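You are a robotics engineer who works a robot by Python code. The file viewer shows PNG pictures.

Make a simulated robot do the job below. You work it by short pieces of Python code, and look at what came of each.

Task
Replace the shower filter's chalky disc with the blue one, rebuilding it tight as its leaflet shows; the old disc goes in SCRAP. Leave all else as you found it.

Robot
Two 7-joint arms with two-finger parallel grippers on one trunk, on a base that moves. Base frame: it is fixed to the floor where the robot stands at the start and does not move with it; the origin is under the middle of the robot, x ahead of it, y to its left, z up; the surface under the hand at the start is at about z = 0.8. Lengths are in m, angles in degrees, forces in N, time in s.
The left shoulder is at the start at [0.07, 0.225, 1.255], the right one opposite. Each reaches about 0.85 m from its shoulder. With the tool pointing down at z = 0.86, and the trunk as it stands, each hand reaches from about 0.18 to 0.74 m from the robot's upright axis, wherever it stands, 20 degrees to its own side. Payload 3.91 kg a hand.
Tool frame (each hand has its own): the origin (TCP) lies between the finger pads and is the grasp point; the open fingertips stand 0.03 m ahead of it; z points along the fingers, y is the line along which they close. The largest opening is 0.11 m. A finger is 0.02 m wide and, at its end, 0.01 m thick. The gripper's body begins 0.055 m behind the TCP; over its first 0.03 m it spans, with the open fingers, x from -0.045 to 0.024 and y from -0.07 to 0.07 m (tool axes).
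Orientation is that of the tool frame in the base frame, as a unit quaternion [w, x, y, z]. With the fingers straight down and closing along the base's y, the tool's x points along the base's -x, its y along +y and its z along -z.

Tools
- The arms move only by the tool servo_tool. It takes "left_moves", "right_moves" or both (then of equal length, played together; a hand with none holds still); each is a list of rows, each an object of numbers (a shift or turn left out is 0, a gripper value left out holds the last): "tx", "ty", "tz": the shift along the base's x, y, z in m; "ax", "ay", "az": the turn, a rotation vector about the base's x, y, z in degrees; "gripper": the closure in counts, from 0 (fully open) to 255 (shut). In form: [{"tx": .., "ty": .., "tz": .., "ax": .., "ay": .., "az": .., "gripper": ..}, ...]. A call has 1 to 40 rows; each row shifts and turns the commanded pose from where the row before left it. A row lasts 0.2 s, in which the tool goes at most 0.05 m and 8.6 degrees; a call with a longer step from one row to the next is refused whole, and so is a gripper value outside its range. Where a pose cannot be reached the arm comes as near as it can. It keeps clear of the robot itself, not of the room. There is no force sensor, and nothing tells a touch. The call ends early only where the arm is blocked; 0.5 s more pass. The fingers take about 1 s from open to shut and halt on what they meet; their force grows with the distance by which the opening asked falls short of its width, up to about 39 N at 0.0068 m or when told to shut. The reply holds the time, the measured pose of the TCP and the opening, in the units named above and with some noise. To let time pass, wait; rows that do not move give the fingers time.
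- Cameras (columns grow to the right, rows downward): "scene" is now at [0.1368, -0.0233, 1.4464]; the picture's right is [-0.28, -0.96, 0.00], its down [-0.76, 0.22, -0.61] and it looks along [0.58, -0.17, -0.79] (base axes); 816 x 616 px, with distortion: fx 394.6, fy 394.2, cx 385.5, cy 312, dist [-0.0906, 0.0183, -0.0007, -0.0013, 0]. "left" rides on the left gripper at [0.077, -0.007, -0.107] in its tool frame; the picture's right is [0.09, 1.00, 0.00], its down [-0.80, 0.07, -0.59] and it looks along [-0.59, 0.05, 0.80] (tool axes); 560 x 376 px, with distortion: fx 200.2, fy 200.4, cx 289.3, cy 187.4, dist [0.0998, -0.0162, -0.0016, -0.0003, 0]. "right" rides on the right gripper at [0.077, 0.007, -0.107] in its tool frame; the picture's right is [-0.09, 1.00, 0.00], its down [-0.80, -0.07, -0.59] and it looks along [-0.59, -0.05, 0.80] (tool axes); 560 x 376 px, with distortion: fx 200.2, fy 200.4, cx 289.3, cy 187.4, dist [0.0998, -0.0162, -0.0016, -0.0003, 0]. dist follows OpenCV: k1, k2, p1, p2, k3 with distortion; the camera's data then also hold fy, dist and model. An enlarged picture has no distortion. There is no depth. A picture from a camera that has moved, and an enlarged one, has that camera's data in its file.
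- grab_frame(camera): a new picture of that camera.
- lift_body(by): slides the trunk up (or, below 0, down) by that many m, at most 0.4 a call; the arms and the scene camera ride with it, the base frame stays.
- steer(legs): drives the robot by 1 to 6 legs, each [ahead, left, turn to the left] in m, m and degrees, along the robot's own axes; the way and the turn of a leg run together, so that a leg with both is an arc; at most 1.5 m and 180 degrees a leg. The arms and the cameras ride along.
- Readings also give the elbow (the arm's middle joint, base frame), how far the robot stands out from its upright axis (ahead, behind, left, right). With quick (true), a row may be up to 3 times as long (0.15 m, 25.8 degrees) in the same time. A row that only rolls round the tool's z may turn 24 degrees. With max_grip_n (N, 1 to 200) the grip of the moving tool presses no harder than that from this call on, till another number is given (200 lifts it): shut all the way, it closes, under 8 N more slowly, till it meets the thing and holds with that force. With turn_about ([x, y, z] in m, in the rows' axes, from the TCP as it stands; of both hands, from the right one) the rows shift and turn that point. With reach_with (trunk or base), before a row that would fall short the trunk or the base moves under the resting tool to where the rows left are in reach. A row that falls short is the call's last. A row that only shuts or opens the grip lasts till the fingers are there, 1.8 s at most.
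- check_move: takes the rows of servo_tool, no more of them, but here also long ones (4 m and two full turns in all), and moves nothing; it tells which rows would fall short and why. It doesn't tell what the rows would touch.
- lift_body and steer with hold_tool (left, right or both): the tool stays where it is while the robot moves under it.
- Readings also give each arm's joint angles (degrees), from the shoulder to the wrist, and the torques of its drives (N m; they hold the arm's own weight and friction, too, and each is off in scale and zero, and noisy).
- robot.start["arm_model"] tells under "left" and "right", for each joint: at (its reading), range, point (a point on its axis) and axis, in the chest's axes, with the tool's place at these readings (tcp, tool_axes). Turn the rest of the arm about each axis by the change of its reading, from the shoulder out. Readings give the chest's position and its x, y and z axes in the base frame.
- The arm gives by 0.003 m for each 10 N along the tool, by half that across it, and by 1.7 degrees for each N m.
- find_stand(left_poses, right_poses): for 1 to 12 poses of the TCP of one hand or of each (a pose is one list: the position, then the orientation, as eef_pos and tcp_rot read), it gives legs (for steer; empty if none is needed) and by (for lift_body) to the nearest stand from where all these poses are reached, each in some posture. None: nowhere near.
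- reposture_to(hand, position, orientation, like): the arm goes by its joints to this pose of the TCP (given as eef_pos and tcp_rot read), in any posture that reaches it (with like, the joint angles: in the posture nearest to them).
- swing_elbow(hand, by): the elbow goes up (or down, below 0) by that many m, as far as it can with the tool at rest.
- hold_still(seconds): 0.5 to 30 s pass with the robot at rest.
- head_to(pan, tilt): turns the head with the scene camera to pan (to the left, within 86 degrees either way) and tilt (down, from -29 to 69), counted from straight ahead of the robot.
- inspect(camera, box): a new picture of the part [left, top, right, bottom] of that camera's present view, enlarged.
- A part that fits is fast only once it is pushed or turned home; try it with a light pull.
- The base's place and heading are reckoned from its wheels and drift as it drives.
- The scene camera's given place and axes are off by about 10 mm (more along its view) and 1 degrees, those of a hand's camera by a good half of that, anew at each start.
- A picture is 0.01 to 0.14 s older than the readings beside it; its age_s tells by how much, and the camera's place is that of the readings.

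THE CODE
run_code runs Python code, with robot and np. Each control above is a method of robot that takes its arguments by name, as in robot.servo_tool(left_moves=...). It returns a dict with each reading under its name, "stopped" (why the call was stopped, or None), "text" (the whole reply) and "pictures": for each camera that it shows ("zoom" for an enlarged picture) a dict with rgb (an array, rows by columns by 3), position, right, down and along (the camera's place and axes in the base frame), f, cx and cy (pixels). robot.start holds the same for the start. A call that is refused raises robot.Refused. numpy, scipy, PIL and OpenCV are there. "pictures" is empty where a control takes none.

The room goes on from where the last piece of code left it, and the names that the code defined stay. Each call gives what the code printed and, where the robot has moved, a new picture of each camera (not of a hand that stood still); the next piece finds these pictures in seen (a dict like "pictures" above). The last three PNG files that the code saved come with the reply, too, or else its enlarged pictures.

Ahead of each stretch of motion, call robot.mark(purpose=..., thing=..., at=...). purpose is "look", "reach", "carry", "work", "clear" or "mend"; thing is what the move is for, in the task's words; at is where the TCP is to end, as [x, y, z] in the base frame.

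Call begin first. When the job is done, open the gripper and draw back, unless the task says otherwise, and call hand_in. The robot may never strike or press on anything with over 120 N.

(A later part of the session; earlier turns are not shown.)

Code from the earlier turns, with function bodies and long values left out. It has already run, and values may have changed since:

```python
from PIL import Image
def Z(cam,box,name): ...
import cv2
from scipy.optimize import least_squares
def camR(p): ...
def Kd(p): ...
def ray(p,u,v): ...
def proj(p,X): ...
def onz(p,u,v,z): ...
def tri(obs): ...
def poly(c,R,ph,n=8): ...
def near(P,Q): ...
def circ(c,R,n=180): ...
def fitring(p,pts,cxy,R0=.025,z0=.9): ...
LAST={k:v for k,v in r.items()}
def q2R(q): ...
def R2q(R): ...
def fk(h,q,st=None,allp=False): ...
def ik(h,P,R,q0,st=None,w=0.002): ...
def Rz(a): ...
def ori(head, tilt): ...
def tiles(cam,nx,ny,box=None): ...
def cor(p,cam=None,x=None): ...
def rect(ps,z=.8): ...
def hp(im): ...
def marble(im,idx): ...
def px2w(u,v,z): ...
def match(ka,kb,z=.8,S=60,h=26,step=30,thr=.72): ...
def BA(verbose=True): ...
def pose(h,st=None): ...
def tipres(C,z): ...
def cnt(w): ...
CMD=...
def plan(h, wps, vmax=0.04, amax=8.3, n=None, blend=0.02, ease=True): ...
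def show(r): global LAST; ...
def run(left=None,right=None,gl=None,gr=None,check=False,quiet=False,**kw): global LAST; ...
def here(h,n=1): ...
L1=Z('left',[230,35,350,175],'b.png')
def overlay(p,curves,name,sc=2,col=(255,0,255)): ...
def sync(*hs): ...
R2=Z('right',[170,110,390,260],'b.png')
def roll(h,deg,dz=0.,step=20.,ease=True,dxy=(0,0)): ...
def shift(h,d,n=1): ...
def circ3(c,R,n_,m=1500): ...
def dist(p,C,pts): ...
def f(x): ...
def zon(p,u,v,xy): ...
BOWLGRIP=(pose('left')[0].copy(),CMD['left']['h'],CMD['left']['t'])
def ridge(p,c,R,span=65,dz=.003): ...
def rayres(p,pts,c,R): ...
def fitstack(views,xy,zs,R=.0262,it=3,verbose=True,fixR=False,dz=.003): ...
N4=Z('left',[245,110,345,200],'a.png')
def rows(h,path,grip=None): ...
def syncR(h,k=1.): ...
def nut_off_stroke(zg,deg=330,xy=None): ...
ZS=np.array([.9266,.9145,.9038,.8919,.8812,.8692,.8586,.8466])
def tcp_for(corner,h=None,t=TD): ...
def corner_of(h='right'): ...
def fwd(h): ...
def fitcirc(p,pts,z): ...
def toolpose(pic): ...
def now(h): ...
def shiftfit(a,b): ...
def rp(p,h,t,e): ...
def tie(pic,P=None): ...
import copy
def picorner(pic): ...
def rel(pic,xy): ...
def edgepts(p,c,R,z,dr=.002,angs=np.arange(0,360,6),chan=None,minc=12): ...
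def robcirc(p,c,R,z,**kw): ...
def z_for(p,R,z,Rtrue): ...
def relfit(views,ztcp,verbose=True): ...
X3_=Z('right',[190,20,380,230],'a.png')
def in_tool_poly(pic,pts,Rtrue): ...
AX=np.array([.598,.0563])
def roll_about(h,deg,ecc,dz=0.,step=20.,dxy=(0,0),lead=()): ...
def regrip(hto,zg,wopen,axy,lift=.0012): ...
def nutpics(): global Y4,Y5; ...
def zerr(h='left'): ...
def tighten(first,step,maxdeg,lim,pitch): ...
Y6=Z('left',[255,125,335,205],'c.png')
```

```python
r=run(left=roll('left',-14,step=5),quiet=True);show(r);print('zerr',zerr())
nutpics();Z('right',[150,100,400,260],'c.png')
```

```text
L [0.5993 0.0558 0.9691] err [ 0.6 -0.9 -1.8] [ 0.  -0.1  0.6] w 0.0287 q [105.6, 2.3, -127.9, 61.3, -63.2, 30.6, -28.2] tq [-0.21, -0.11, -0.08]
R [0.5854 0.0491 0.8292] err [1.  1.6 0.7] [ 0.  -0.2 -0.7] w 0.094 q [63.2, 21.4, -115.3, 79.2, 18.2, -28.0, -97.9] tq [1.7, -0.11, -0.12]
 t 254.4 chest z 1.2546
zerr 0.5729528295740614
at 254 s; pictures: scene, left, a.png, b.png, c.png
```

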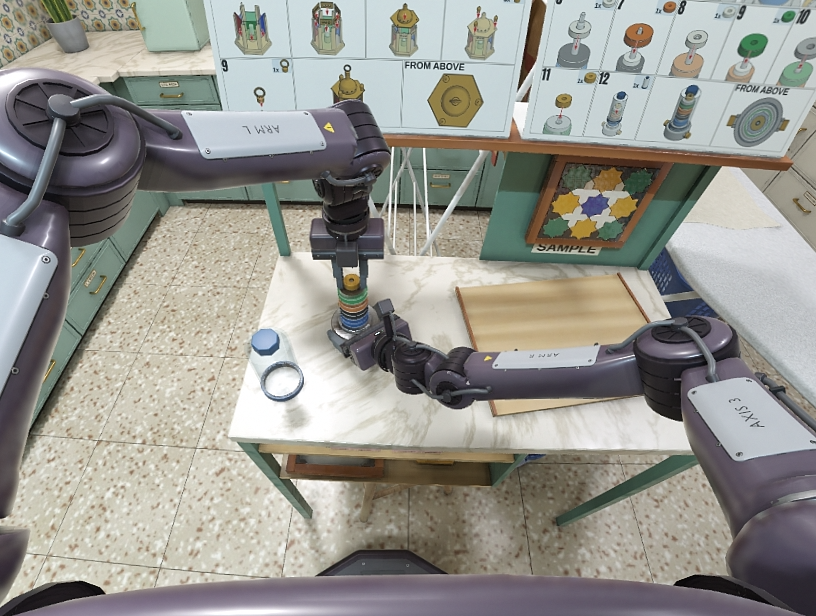

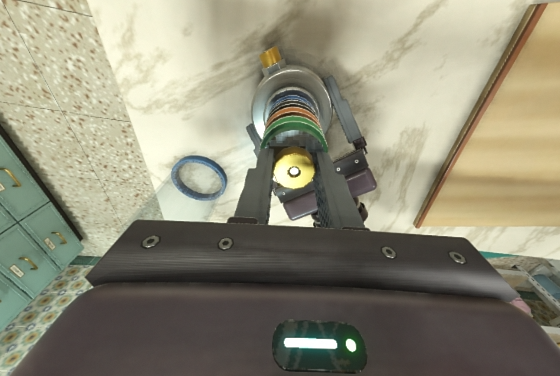

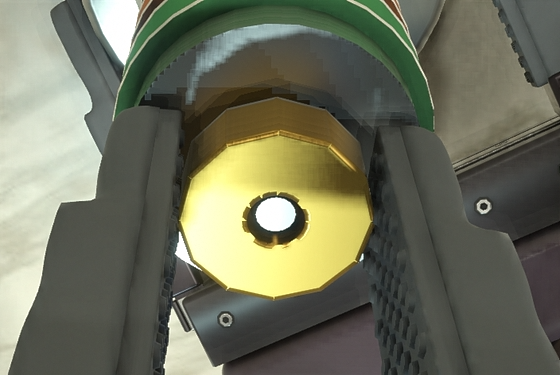

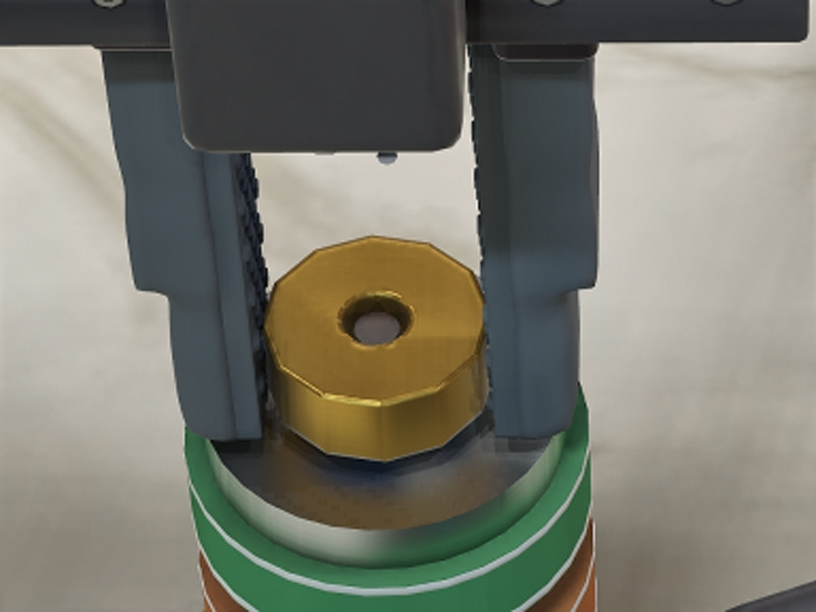

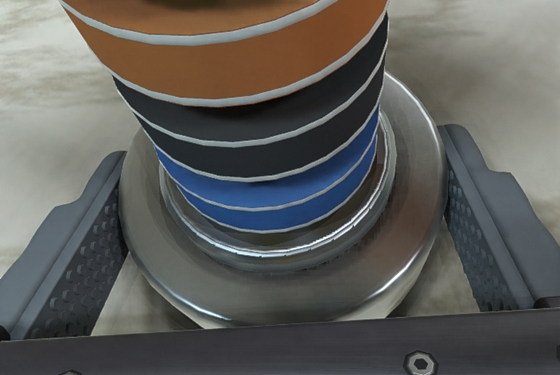

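```python
robot.mark(purpose='clear',thing='brass nut',at=[.599,.056,.995])
r=run(left=here('left'),gl={0:cnt(.062)},quiet=True);show(r)
c=CMD['left'];bp,bh,bt=BOWLGRIP;print(BOWLGRIP)
pl=plan('left',[(c['p']+[0,0,.028],c['h'],0)],vmax=.015)
CMD_s=copy.deepcopy(CMD);CMD['left']=dict(p=pl[-1][0],h=c['h'],t=0.)
pl+=plan('left',[(np.r_[.53,.13,.999],100,-4),(bp+[0,0,.03],bh,bt)],amax=8.4,blend=.03);pl+=pl[-1:]
CMD.update(CMD_s);run(left=pl,check=True)
robot.mark(purpose='reach',thing='filter bowl',at=list(map(float,bp)))
r=run(left=pl)
B5=Z('left',[240,20,360,190],'a.png');B5['cam']='left'
B6=Z('scene',[331,260,377,298],'b.png');B6['cam']='scene'
B7=Z('left',[260,110,335,175],'c.png');B7['cam']='left'
```

```text
L [0.5995 0.057  0.9696] err [ 0.8  0.3 -1.3] [ 0.  -0.1  0. ] w 0.0616 q [105.7, 2.4, -128.1, 61.3, -63.2, 30.9, -28.8] tq [-0.02, 0.13, 0.15]
R [0.5855 0.0491 0.8292] err [1.1 1.6 0.7] [ 0.  -0.3 -0.6] w 0.094 q [63.2, 21.4, -115.3, 79.3, 18.1, -27.9, -97.9] tq [2.09, 0.05, -0.15]
 t 255.3 chest z 1.2546
(array([0.4735, 0.1866, 0.963 ]), 186.1057623512692, -15.2)
27 every row is in reach
L [0.4724 0.1869 0.9919] err [-1.1  0.3 -1.1] [-0.3  0.2 -0.4] w 0.0616 q [101.2, 48.5, -104.5, 116.1, -76.5, -10.4, 162.5] tq [0.03, -0.01, 0.14]
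R [0.5855 0.0491 0.8292] err [1.1 1.6 0.7] [-0.1 -0.2 -0.5] w 0.094 q [63.2, 21.4, -115.3, 79.1, 18.0, -27.6, -97.8] tq [1.73, 0.37, -0.04]
 t 261.7 chest z 1.2563
at 262 s; pictures: scene, left, a.png, b.png, c.png
```

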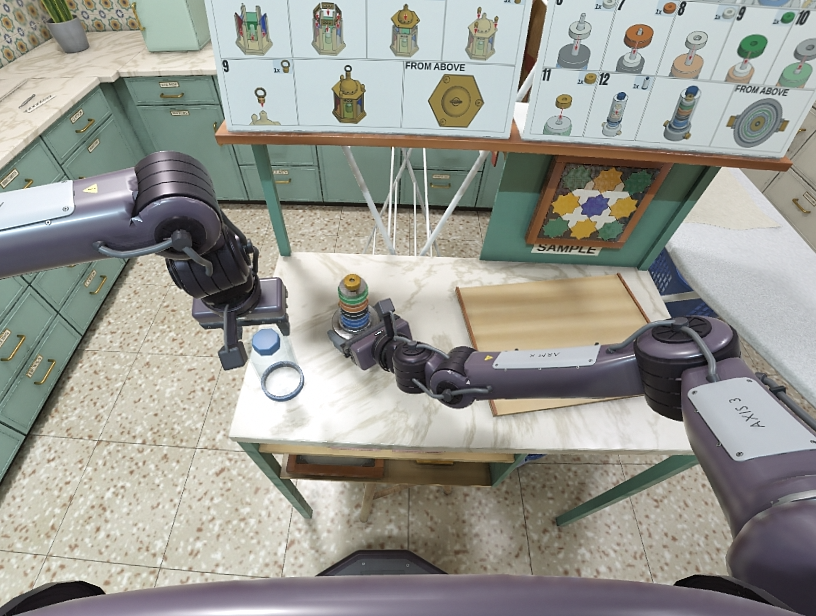

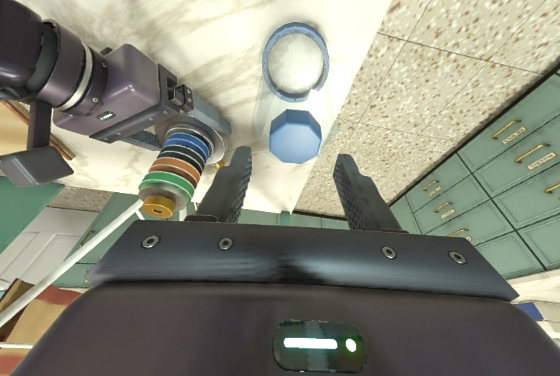

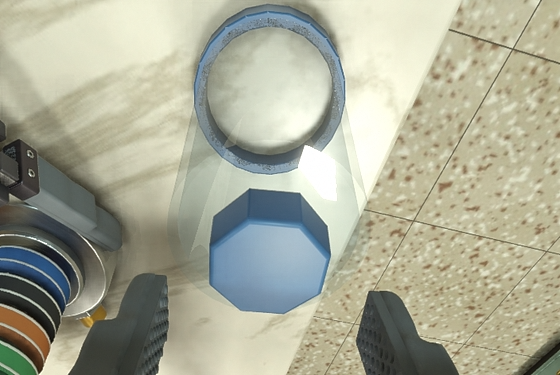

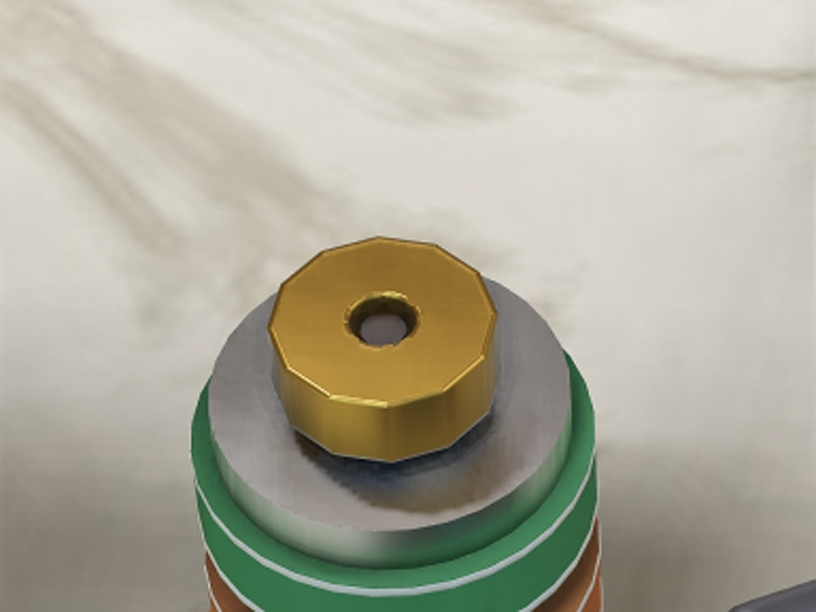

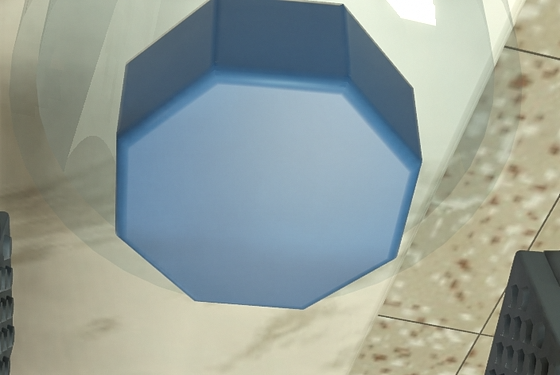

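```python
b7=cor(B7);pt,Rt=toolpose(B7)
kv=[(213,70),(349,80),(422,160),(395,259),(304,309),(195,301),(116,234),(118,137)]
for z in(.940,.943,.946):
    W=np.array([onz(b7,u,v,z) for u,v in kv]);cK=W.mean(0);d=W-cK;ang=np.degrees(np.arctan2(d[:,1],d[:,0]))
    print(z,cK,np.linalg.norm(d,axis=1).mean().round(5),((cK-(pt+Rt[:,2]*.025))*1000).round(1),np.degrees(np.angle(np.exp(1j*np.radians(ang)*8).mean()))/8+22.5)
print(pt,pose('left')[0])
b5=cor(B5);print('ring',fitcirc(b5,[(272,12),(325,33),(345,90),(322,150),(270,174),(215,147),(194,85),(217,31)],.8085))
Z('left',[130,170,200,228],'a.png')
```

```text
0.94 [0.4804 0.1887 0.94  ] 0.02223 [  3.3   0.7 -26.1] 5.706284992245109
0.943 [0.478  0.1883 0.943 ] 0.02172 [  0.8   0.2 -23.1] 5.706284992245127
0.946 [0.4755 0.1878 0.946 ] 0.0212 [ -1.6  -0.3 -20.1] 5.706284992245138
[0.4707 0.1876 0.9902] [0.4724 0.1869 0.9919]
ring (array([0.4776, 0.1879]), np.float64(0.0392), np.float64(0.0008))
at 262 s; pictures: a.png
```

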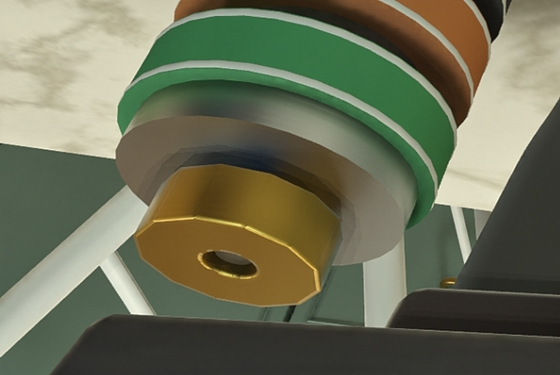

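```python
c=CMD['left'];bh=185.8
r=run(left=plan('left',[(c['p']+[.0006,.0002,-.029],bh,bt)],vmax=.012),quiet=True);show(r)
r=run(left=here('left'),gl={0:255},quiet=True);show(r)
B8=Z('left',[240,20,360,200],'a.png');B8['cam']='left';b8=cor(B8);pt,Rt=toolpose(B8);print(pt)
BG=pose('left')[0].copy();c=CMD['left'];errL=BG-c['p']
o=-ori(bh,bt)[:2,2]*.025;a=np.array([.5988,.0563])+o-errL[:2]*.5
pl=plan('left',[(np.r_[c['p'][:2],1.15],bh,bt),(np.r_[a,1.152],bh,bt),(np.r_[a,1.128],bh,bt)],vmax=.03,blend=.012);pl+=pl[-1:]
run(left=pl,check=True)
robot.mark(purpose='carry',thing='filter bowl',at=[float(a[0]),float(a[1]),1.007])
r=run(left=pl)
B9=Z('left',[240,20,360,200],'b.png');B9['cam']='left'
B10=Z('scene',[305,225,405,345],'c.png');B10['cam']='scene'
```

```text
L [0.4725 0.1895 0.9606] err [-1.6  2.7 -3.4] [-0.2  0.1 -0. ] w 0.0616 q [98.1, 48.0, -107.5, 114.7, -72.2, -14.2, 161.1] tq [0.27, -0.08, 0.06]
R [0.5855 0.0491 0.8292] err [1.1 1.6 0.7] [-0.1 -0.2 -0.5] w 0.094 q [63.0, 21.2, -115.4, 78.6, 18.2, -27.5, -97.8] tq [1.79, 0.56, -0.01]
 t 262.9 chest z 1.2592
L [0.4729 0.189  0.9609] err [-1.2  2.2 -3.1] [-0.2  0.5  0.1] w 0.0424 q [98.1, 47.8, -107.4, 114.5, -72.4, -13.8, 161.1] tq [0.38, 0.01, 0.12]
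R [0.5855 0.0491 0.8292] err [1.1 1.6 0.7] [-0.1 -0.2 -0.5] w 0.094 q [63.0, 21.2, -115.4, 78.6, 18.2, -27.4, -97.8] tq [1.92, 0.49, -0.15]
 t 264.2 chest z 1.2592
[0.4703 0.1886 0.9611]
15 every row is in reach
L [0.5936 0.0547 1.1254] err [ 0.7  0.2 -2.6] [-0.2  0.2  0.2] w 0.0424 q [123.3, 10.8, -117.7, 78.7, -70.8, 21.7, 162.7] tq [0.25, -0.13, 0.15]
R [0.5855 0.0491 0.8292] err [1.1 1.6 0.7] [-0.1 -0.2 -0.5] w 0.094 q [63.2, 21.4, -115.3, 79.1, 18.1, -27.7, -97.9] tq [1.71, 0.21, -0.08]
 t 268.2 chest z 1.2566
at 268 s; pictures: scene, left, a.png, b.png, c.png
```

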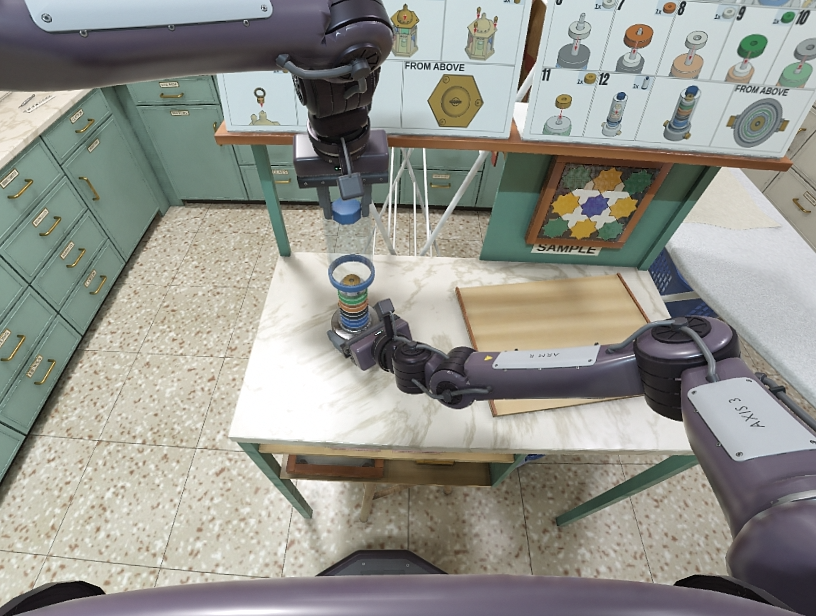

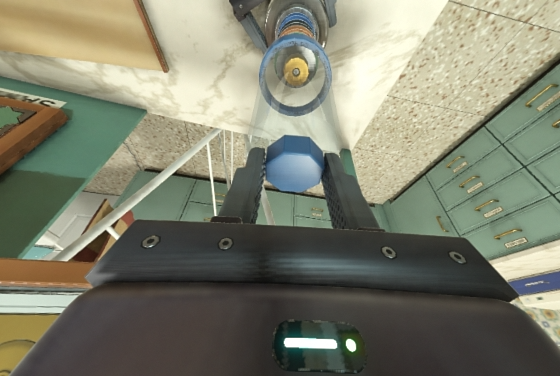

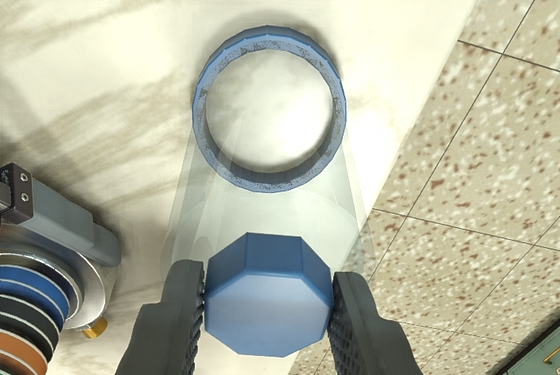

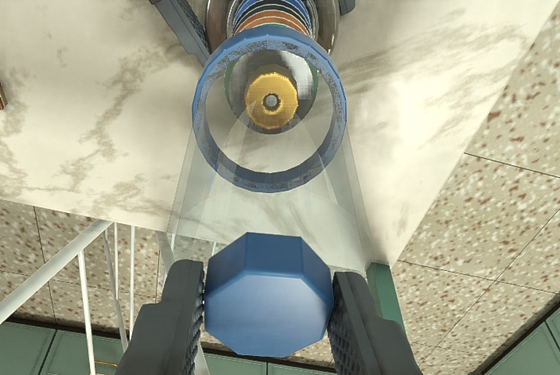

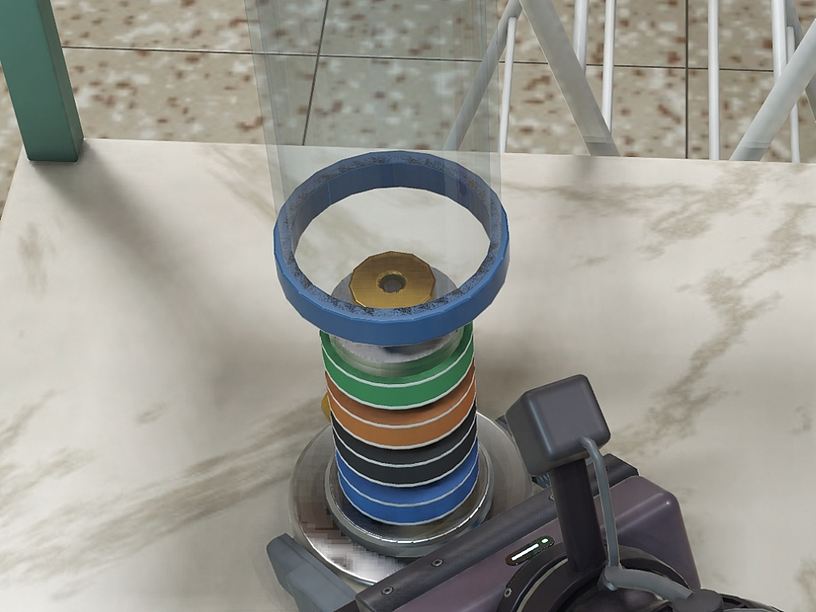

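```python
b9,b10=cor(B9),cor(B10);pt,Rt=toolpose(B9);P=pose('left')[0];dz=pt[2]-P[2];zr=.8085+P[2]-BG[2]
rg=fitcirc(b9,[(270,35),(324,56),(346,110),(325,167),(270,193),(215,165),(193,108),(216,55)],zr+dz);nt=onz(b9,271,101,.951+dz);print('left',rg,nt,((nt[:2]-rg[0])*1000).round(1),pt+Rt[:,2]*.025)
rg=fitcirc(b10,[(392,150),(475,175),(509,237),(474,300),(390,324),(308,296),(274,235),(311,174)],zr);nt=onz(b10,392,282,.951);print('scene',rg,nt,((nt[:2]-rg[0])*1000).round(1))
```

```text
left (array([0.5983, 0.0557]), np.float64(0.0391), np.float64(0.0013)) [0.5964 0.0559 0.9498] [-1.9  0.2] [0.5964 0.0555 1.1001]
scene (array([0.6003, 0.0556]), np.float64(0.0396), np.float64(0.0013)) [0.5985 0.0569 0.951 ] [-1.8  1.3]
at 268 s; pictures: none, as the robot has not moved
```

```python
c=CMD['left'];p0=c['p']+[-.0018,.0007,0];dzz=1.0135-pose('left')[0][2]
pl=plan('left',[(p0+[0,0,-.008],bh,bt),(p0+[0,0,dzz],bh,bt)],vmax=.014,blend=.003);pl+=pl[-1:]
r=run(left=pl)
B11=Z('right',[150,60,400,260],'a.png');B11['cam']='right'
B12=Z('scene',[315,280,395,355],'b.png');B12['cam']='scene'
B13=Z('left',[250,20,340,120],'c.png');B13['cam']='left'
```

```text
L [0.5917 0.0569 1.0128] err [ 0.6  1.7 -3.3] [-0.3  0.2  0.1] w 0.0424 q [109.7, 12.6, -117.5, 80.5, -65.6, 8.2, 164.3] tq [0.18, -0.19, 0.14]
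R [0.5855 0.0491 0.8292] err [1.1 1.6 0.7] [-0.1 -0.  -0.4] w 0.094 q [63.1, 21.3, -115.4, 79.0, 18.2, -27.7, -97.9] tq [1.51, 0.14, 0.02]
 t 270.6 chest z 1.2576
at 271 s; pictures: scene, left, a.png, b.png, c.png
```

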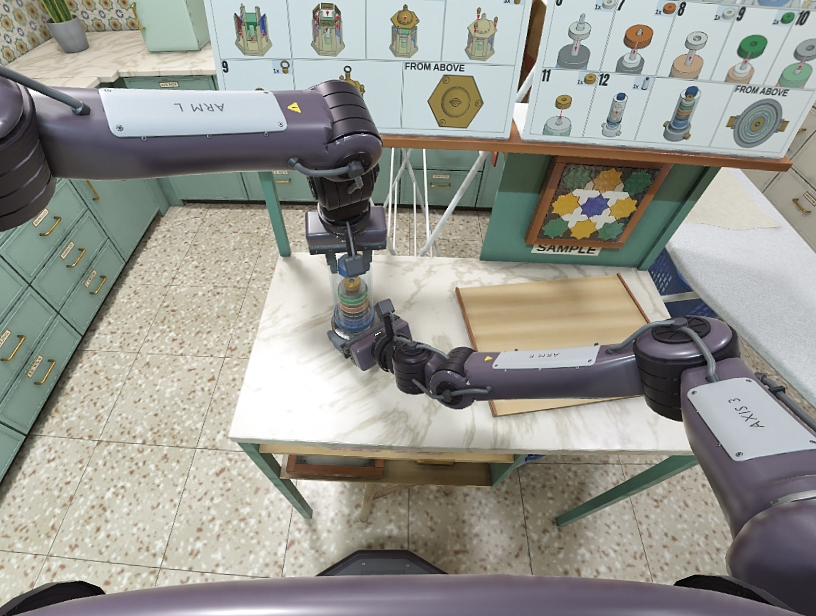

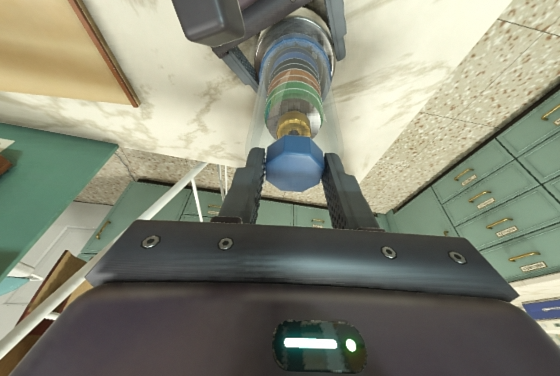

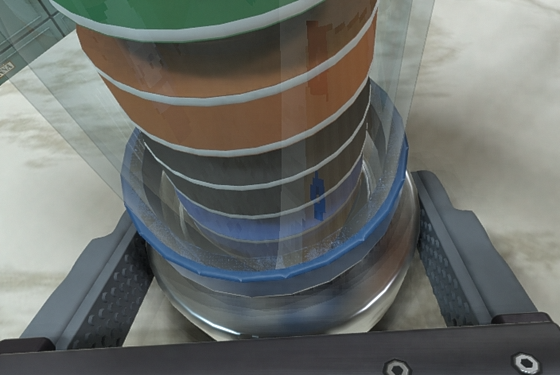

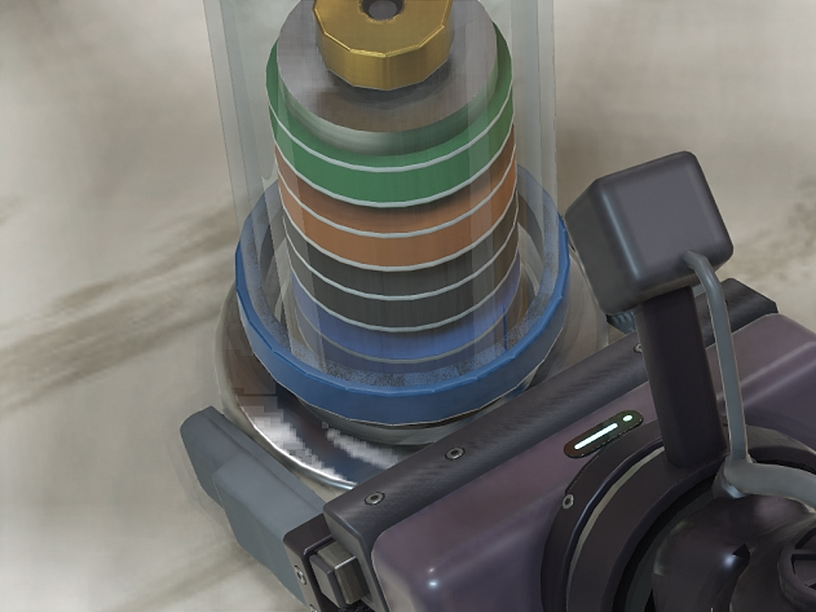

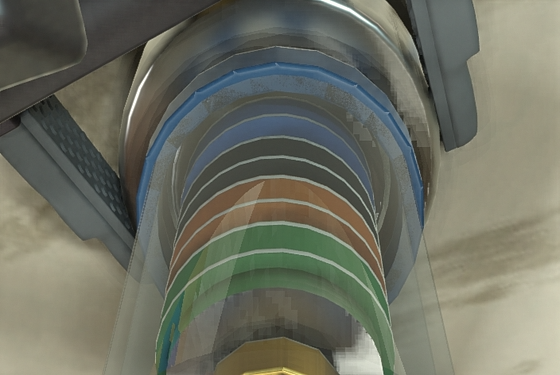

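```python
b11,b12=cor(B11),cor(B12);zr=.8085+pose('left')[0][2]-BG[2]
for q,pts in((b11,[(121,180),(137,227),(180,265),(246,281),(312,266),(370,228),(402,178),(407,135)]),(b12,[(236,262),(244,313),(290,367),(400,398),(500,373),(553,318),(569,258)])):
    xs_=fitstack([q],AX,ZS[1:6],R=.0271,fixR=True,verbose=False);dz=np.mean(xs_[3:]-ZS[1:6])
    rg=fitcirc(q,pts,zr+dz);print(xs_[:2],round(dz,4),rg,((xs_[:2]-rg[0])*1000).round(1))
    s=least_squares(lambda x:dist(q,circ3(x,.0391,[0,0,1]),pts),np.r_[rg[0],zr],x_scale=.001,jac='3-point');print('  free z',s.x,zr+dz,((xs_[:2]-s.x[:2])*1000).round(1))
```

```text
[0.5991 0.0561] 0.0002 (array([0.5993, 0.0581]), np.float64(0.0402), np.float64(0.0006)) [-0.2 -2. ]
  free z [0.5978 0.0566 0.863 ] 0.8606350098706145 [ 1.3 -0.5]
[0.6011 0.057 ] -0.0023 (array([0.5998, 0.0573]), np.float64(0.0395), np.float64(0.0005)) [ 1.3 -0.3]
  free z [0.5953 0.0568 0.8641] 0.8581287585950733 [5.8 0.2]
at 271 s; pictures: none, as the robot has not moved
```

```python
c=CMD['left'];p0=c['p']+[.0006,-.0008,0];z0=pose('left')[0][2]
r=run(left=[(p0+[0,0,-z],bh,bt) for z in(.003,.007,.010,.012,.012)]);print('down',(z0-pose('left')[0][2])*1000,LAST['left_joint torques'])
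B14=Z('right',[170,110,390,260],'a.png');B14['cam']='right'
Z('scene',[315,280,395,355],'b.png')
```

```text
L [0.5914 0.0564 1.0013] err [-0.3  2.  -2.8] [-0.3  0.3  0.1] w 0.0424 q [108.3, 12.2, -117.8, 79.9, -64.8, 7.3, 164.2] tq [0.86, -0.23, 0.08]
R [0.5856 0.0491 0.8292] err [1.2 1.6 0.7] [-0.1 -0.  -0.4] w 0.094 q [63.1, 21.4, -115.4, 79.0, 18.2, -27.6, -97.9] tq [1.78, 0.26, -0.04]
 t 272.1 chest z 1.2576
down 11.499999999999844 [17.87, 1.81, 11.3, -3.15, 0.86, -0.23, 0.08]
at 272 s; pictures: scene, left, a.png, b.png
```

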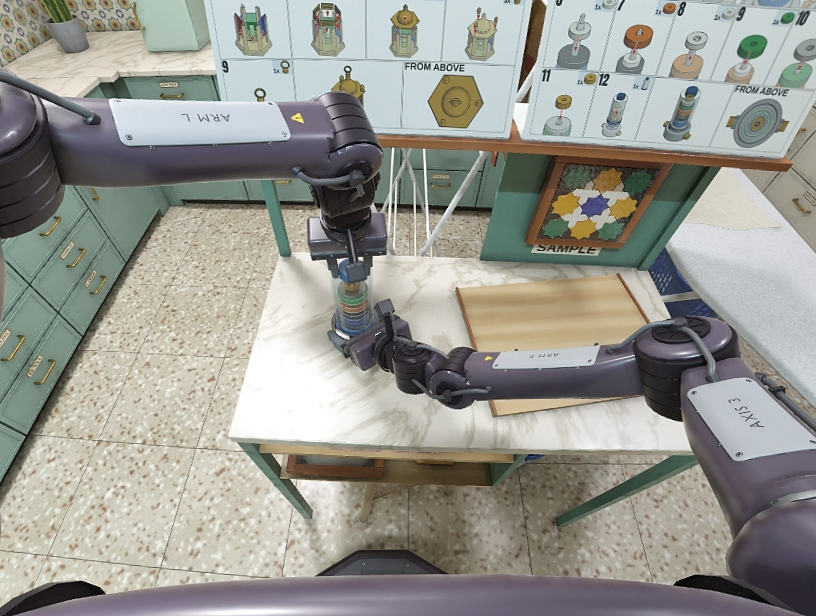

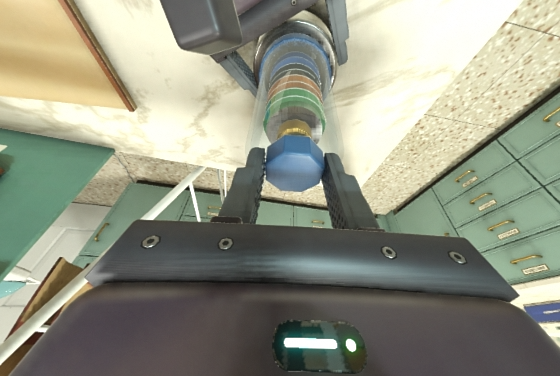

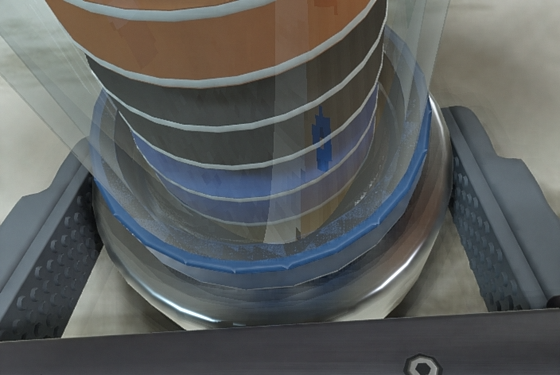

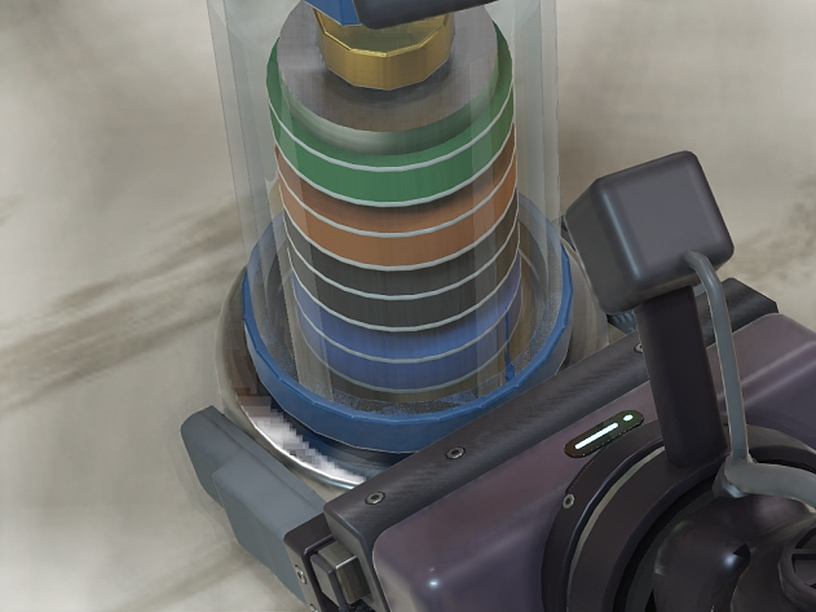

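```python
c=CMD['left']
r=run(left=[(c['p']+[0,0,.001],bh,bt)],gl={0:cnt(.062)},quiet=True);show(r)
c=CMD['left'];e=pose('left')[0]-c['p'];AXB=np.array([.5985,.0562])
pl=plan('left',[(np.r_[AXB,1.002]-e*.8,bh,0)],amax=5.5);pl+=pl[-1:]
robot.mark(purpose='reach',thing='filter bowl knob',at=[float(AXB[0]),float(AXB[1]),1.002])
r=run(left=pl)
B15=Z('left',[250,120,340,210],'a.png');B15['cam']='left'
```

```text
L [0.5918 0.0547 1.0007] err [ 0.1  0.3 -4.4] [-0.3  0.3  0.1] w 0.0624 q [108.3, 12.1, -117.7, 79.7, -64.9, 7.4, 164.2] tq [0.21, -0.09, 0.14]
R [0.5856 0.049  0.8292] err [1.2 1.5 0.7] [-0.  -0.1 -0.2] w 0.094 q [63.1, 21.3, -115.4, 79.0, 18.1, -27.6, -97.9] tq [1.54, 0.08, 0.04]
 t 273.6 chest z 1.2576
L [0.5977 0.0556 1.0022] err [-0.7 -0.4 -3.3] [-0.2  0.2  0. ] w 0.0624 q [105.3, 4.1, -119.8, 59.1, -72.6, 27.7, 151.1] tq [-0.16, 0.08, 0.2]
R [0.5856 0.049  0.8292] err [1.2 1.5 0.7] [-0.  -0.1 -0.2] w 0.094 q [63.1, 21.3, -115.4, 79.0, 18.2, -27.6, -97.9] tq [1.74, 0.12, 0.0]
 t 274.8 chest z 1.2576
at 275 s; pictures: scene, left, a.png
```

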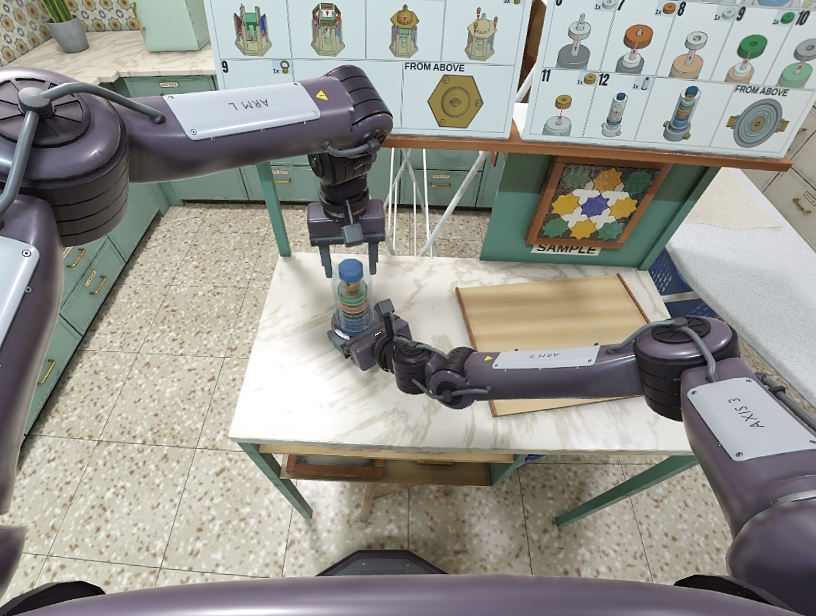

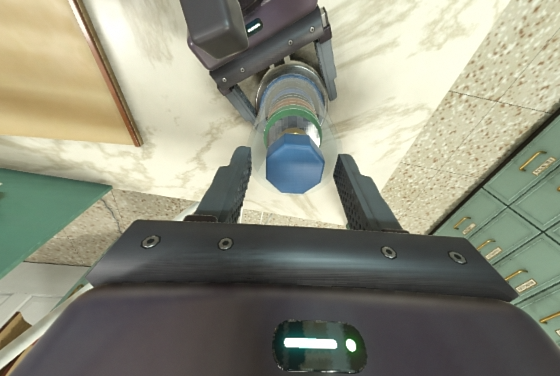

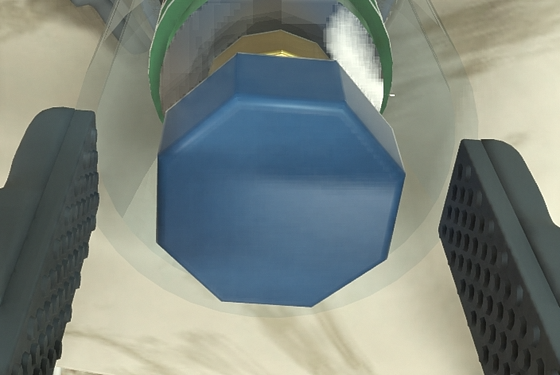

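```python
cT,ph=in_tool_poly(B15,[(235,96),(347,102),(406,174),(387,259),(311,307),(221,300),(157,242),(159,157)],.02172);print(cT,ph)
d=pose('left')[1]@np.r_[np.clip(cT[:2],-.002,.002),0];d[2]=-.0005;print(d)
r=run(left=shift('left',d*[.7,.7,1],1)*2,gl={1:255},quiet=True);show(r);z0=pose('left')[0][2]
robot.mark(purpose='work',thing='filter bowl (screw on)',at=[float(AXB[0]),float(AXB[1]),.995])
c=CMD['left']
r=run(left=shift('left',[0,0,-.001],1)+[(p-[0,0,.001],h,t) for p,h,t in roll_about('left',-315,[0,0],dz=-.0031,step=19,lead=(6,12))]);print('down',(z0-pose('left')[0][2])*1000,LAST['left_joint torques'])
B16=Z('right',[170,110,390,260],'a.png');B16['cam']='right'
```

```text
[-0.0006 -0.0002  0.0183] -22.498493910569625
[ 0.0006 -0.0001 -0.0005]
L [0.5981 0.0558 1.0018] err [-0.7 -0.1 -3.2] [-0.2  0.2  0. ] w 0.042 q [105.3, 4.0, -119.8, 59.0, -72.6, 27.7, 150.9] tq [-0.55, 0.18, 0.06]
R [0.5856 0.049  0.8292] err [1.2 1.5 0.7] [ 0.  -0.3 -0.4] w 0.094 q [63.1, 21.3, -115.4, 79.0, 18.2, -27.6, -97.9] tq [1.93, -0.08, -0.05]
 t 276.2 chest z 1.2576
L [0.5982 0.0568 0.9989] err [-0.6  0.9 -2. ] [-0.1 -0.2 -0.2] w 0.042 q [112.0, 0.9, -134.1, 64.6, -57.7, 37.6, -153.4] tq [0.37, -0.11, 0.06]
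R [0.5856 0.049  0.8292] err [1.2 1.5 0.7] [-0.1 -0.2 -0.3] w 0.094 q [63.0, 21.2, -115.4, 78.5, 18.2, -27.3, -97.8] tq [1.85, 0.12, -0.05]
 t 280.6 chest z 1.2591
down 2.9000000000000137 [15.38, 4.29, 4.42, -3.12, 0.37, -0.11, 0.06]
at 281 s; pictures: scene, left, a.png
```

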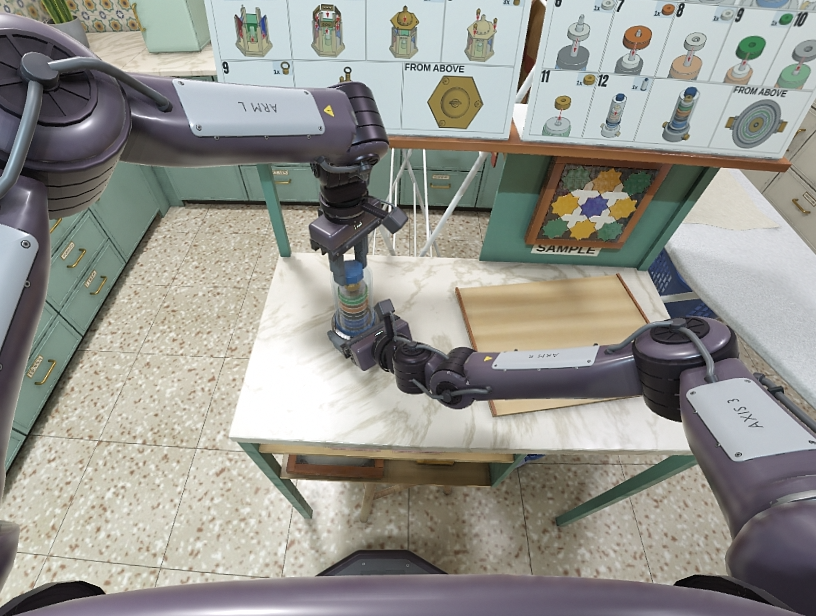

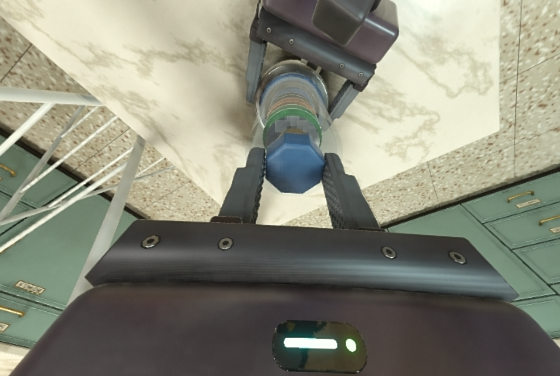

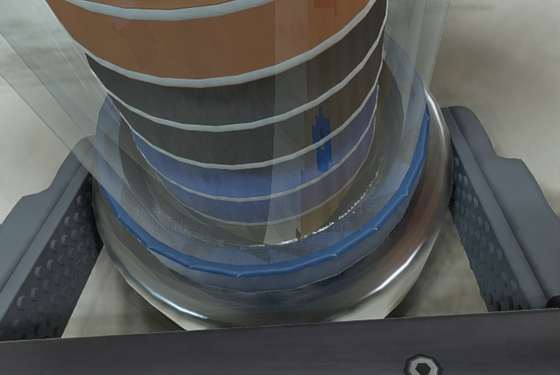

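```python
regrip(bh,.9992,.062,AXB,lift=.0015)
z0=pose('left')[0][2]
tot4=tighten(255,20,315,.12,.0035);print('down',(z0-pose('left')[0][2])*1000)
B16=Z('right',[170,110,390,260],'a.png');B16['cam']='right'
Image.fromarray(R2['rgb']).save('b.png')
```

```text
gripped [0.5966 0.0559 0.9995] 0.0423
255 tq7 0.14 zerr 0.14 w 0.0423 z 0.9961 R zerr -0.22 0.094 None
275 tq7 0.12 zerr 0.17 w 0.0423 z 0.9959 R zerr -0.22 0.094 None
295 tq7 0.19 zerr -0.27 w 0.0423 z 0.9958 R zerr -0.22 0.094 None
315 tq7 0.08 zerr -0.13 w 0.0423 z 0.9956 R zerr -0.28 0.094 None
down 3.9000000000000146
at 294 s; pictures: scene, left, a.png, b.png
```

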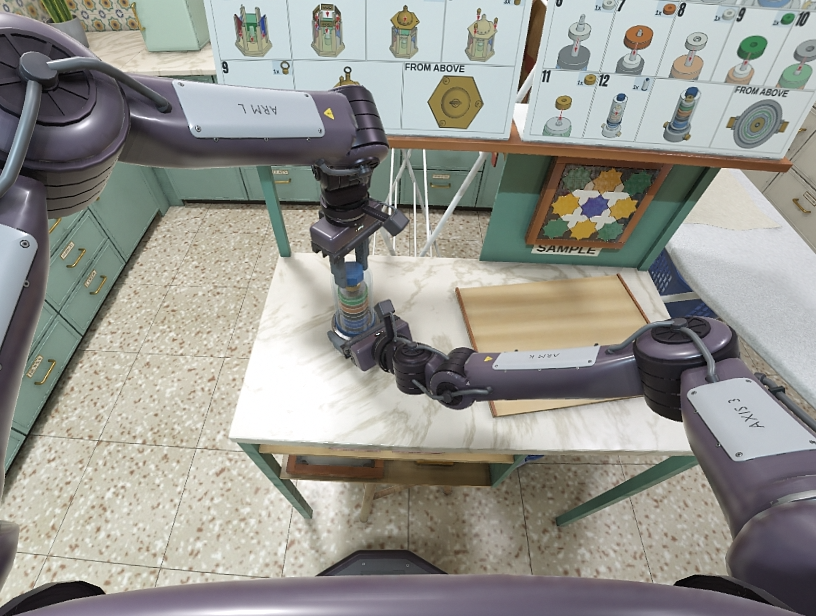

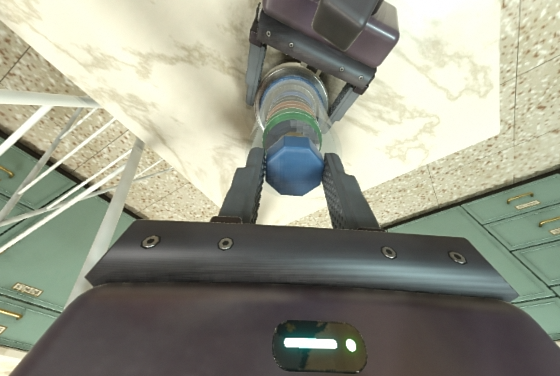

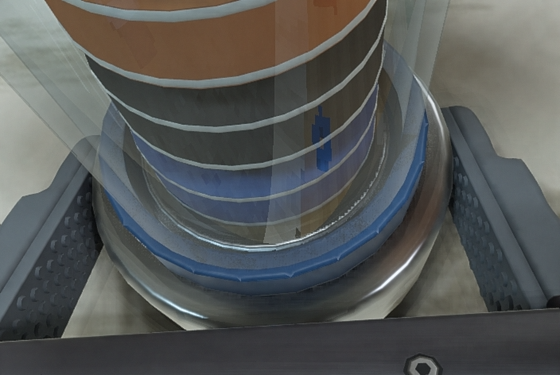

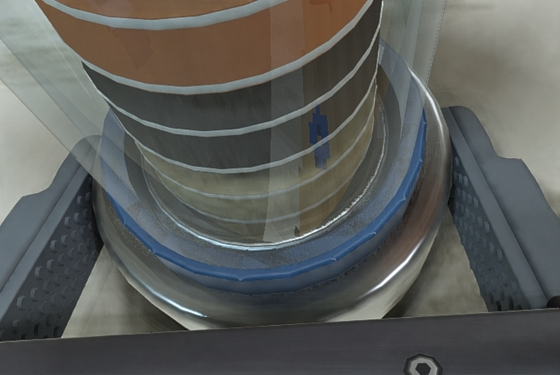

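```python
regrip(bh,.9965,.062,AXB,lift=.0015)
z0=pose('left')[0][2]
tot5=tighten(15,20,315,.12,.0035);print('down',(z0-pose('left')[0][2])*1000);show(LAST)
B17=Z('right',[170,110,390,260],'a.png');B17['cam']='right'
Z('left',[250,120,340,210],'b.png')
```

```text
gripped [0.5977 0.0562 0.9978] 0.0422
15 tq7 0.05 zerr 0.14 w 0.0422 z 0.9977 R zerr -0.05 0.094 None
35 tq7 0.05 zerr 0.02 w 0.0422 z 0.9975 R zerr -0.37 0.094 None
55 tq7 0.04 zerr 0.17 w 0.0422 z 0.9973 R zerr -0.37 0.094 None
75 tq7 -0.04 zerr 0.55 w 0.0422 z 0.9967 R zerr -0.39 0.094 None
95 tq7 -0.78 zerr 1.79 w 0.0421 z 0.9965 R zerr -1.19 0.094 None
down 1.2999999999999678
L [0.5978 0.0572 0.9965] err [-0.1  1.6 -3.5] [0.5 0.  1.8] w 0.0421 q [108.1, 2.4, -126.8, 61.6, -66.2, 32.2, 62.9] tq [0.64, 0.43, -0.78]
R [0.5857 0.0486 0.8292] err [1.3 1.1 0.7] [ 0.1 -0.2 -1.2] w 0.094 q [62.8, 21.1, -115.2, 78.9, 18.4, -28.7, -97.8] tq [1.44, 0.59, -0.25]
 t 305.8 chest z 1.2578
at 306 s; pictures: scene, left, a.png, b.png
```

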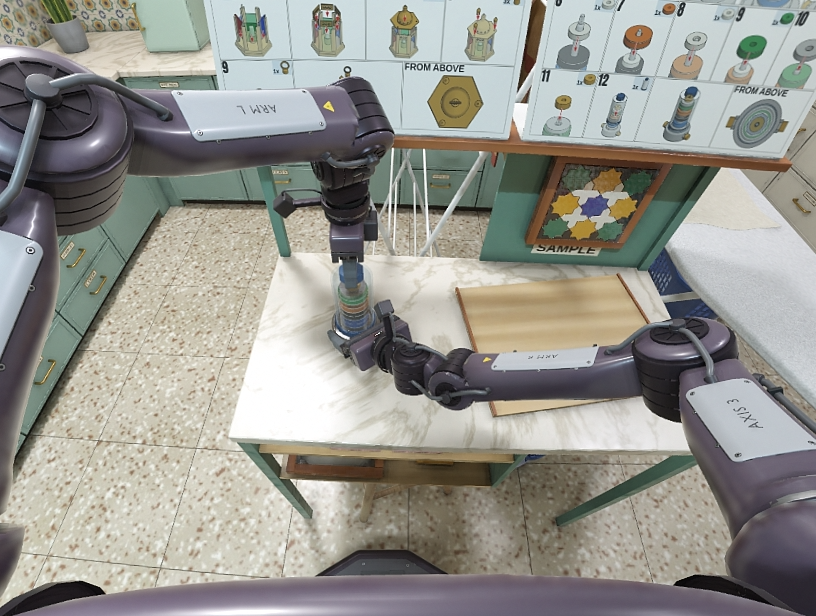

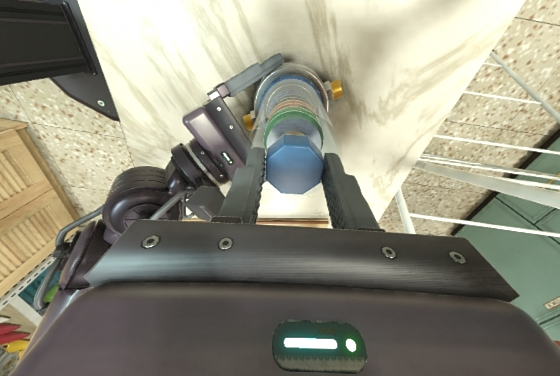

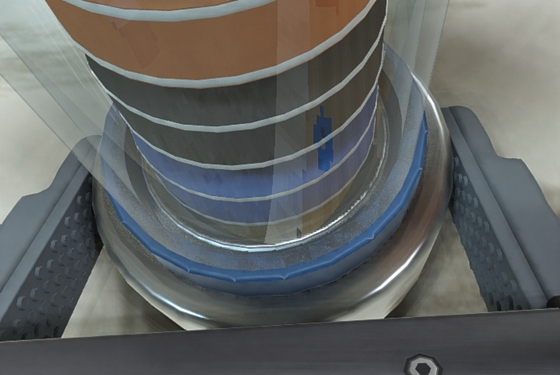

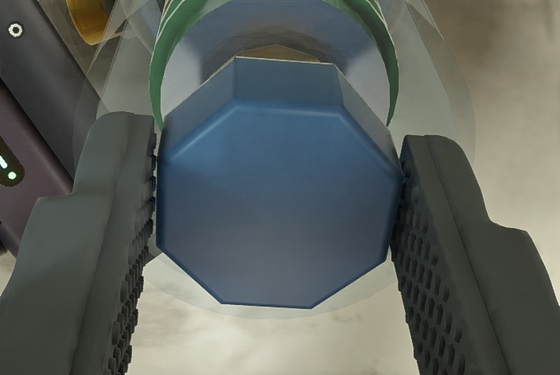

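```python
B18=Z('left',[230,55,360,150],'a.png');B18['cam']='left'
b18=cor(B18)
cs=[[np.r_[AXB+rr*fwd(a),.819] for rr in np.linspace(.045,.068,12)] for a in(27,207)]
overlay(b18,cs,'a.png')
cs=[[np.r_[np.array([.5978,.0562])+rr*fwd(a),.819] for rr in np.linspace(.045,.068,12)] for a in(27,207)]
overlay(cor(L1),cs,'b.png');overlay(cor(X3_),cs,'c.png')
```

```text
at 306 s; pictures: a.png, b.png, c.png
```

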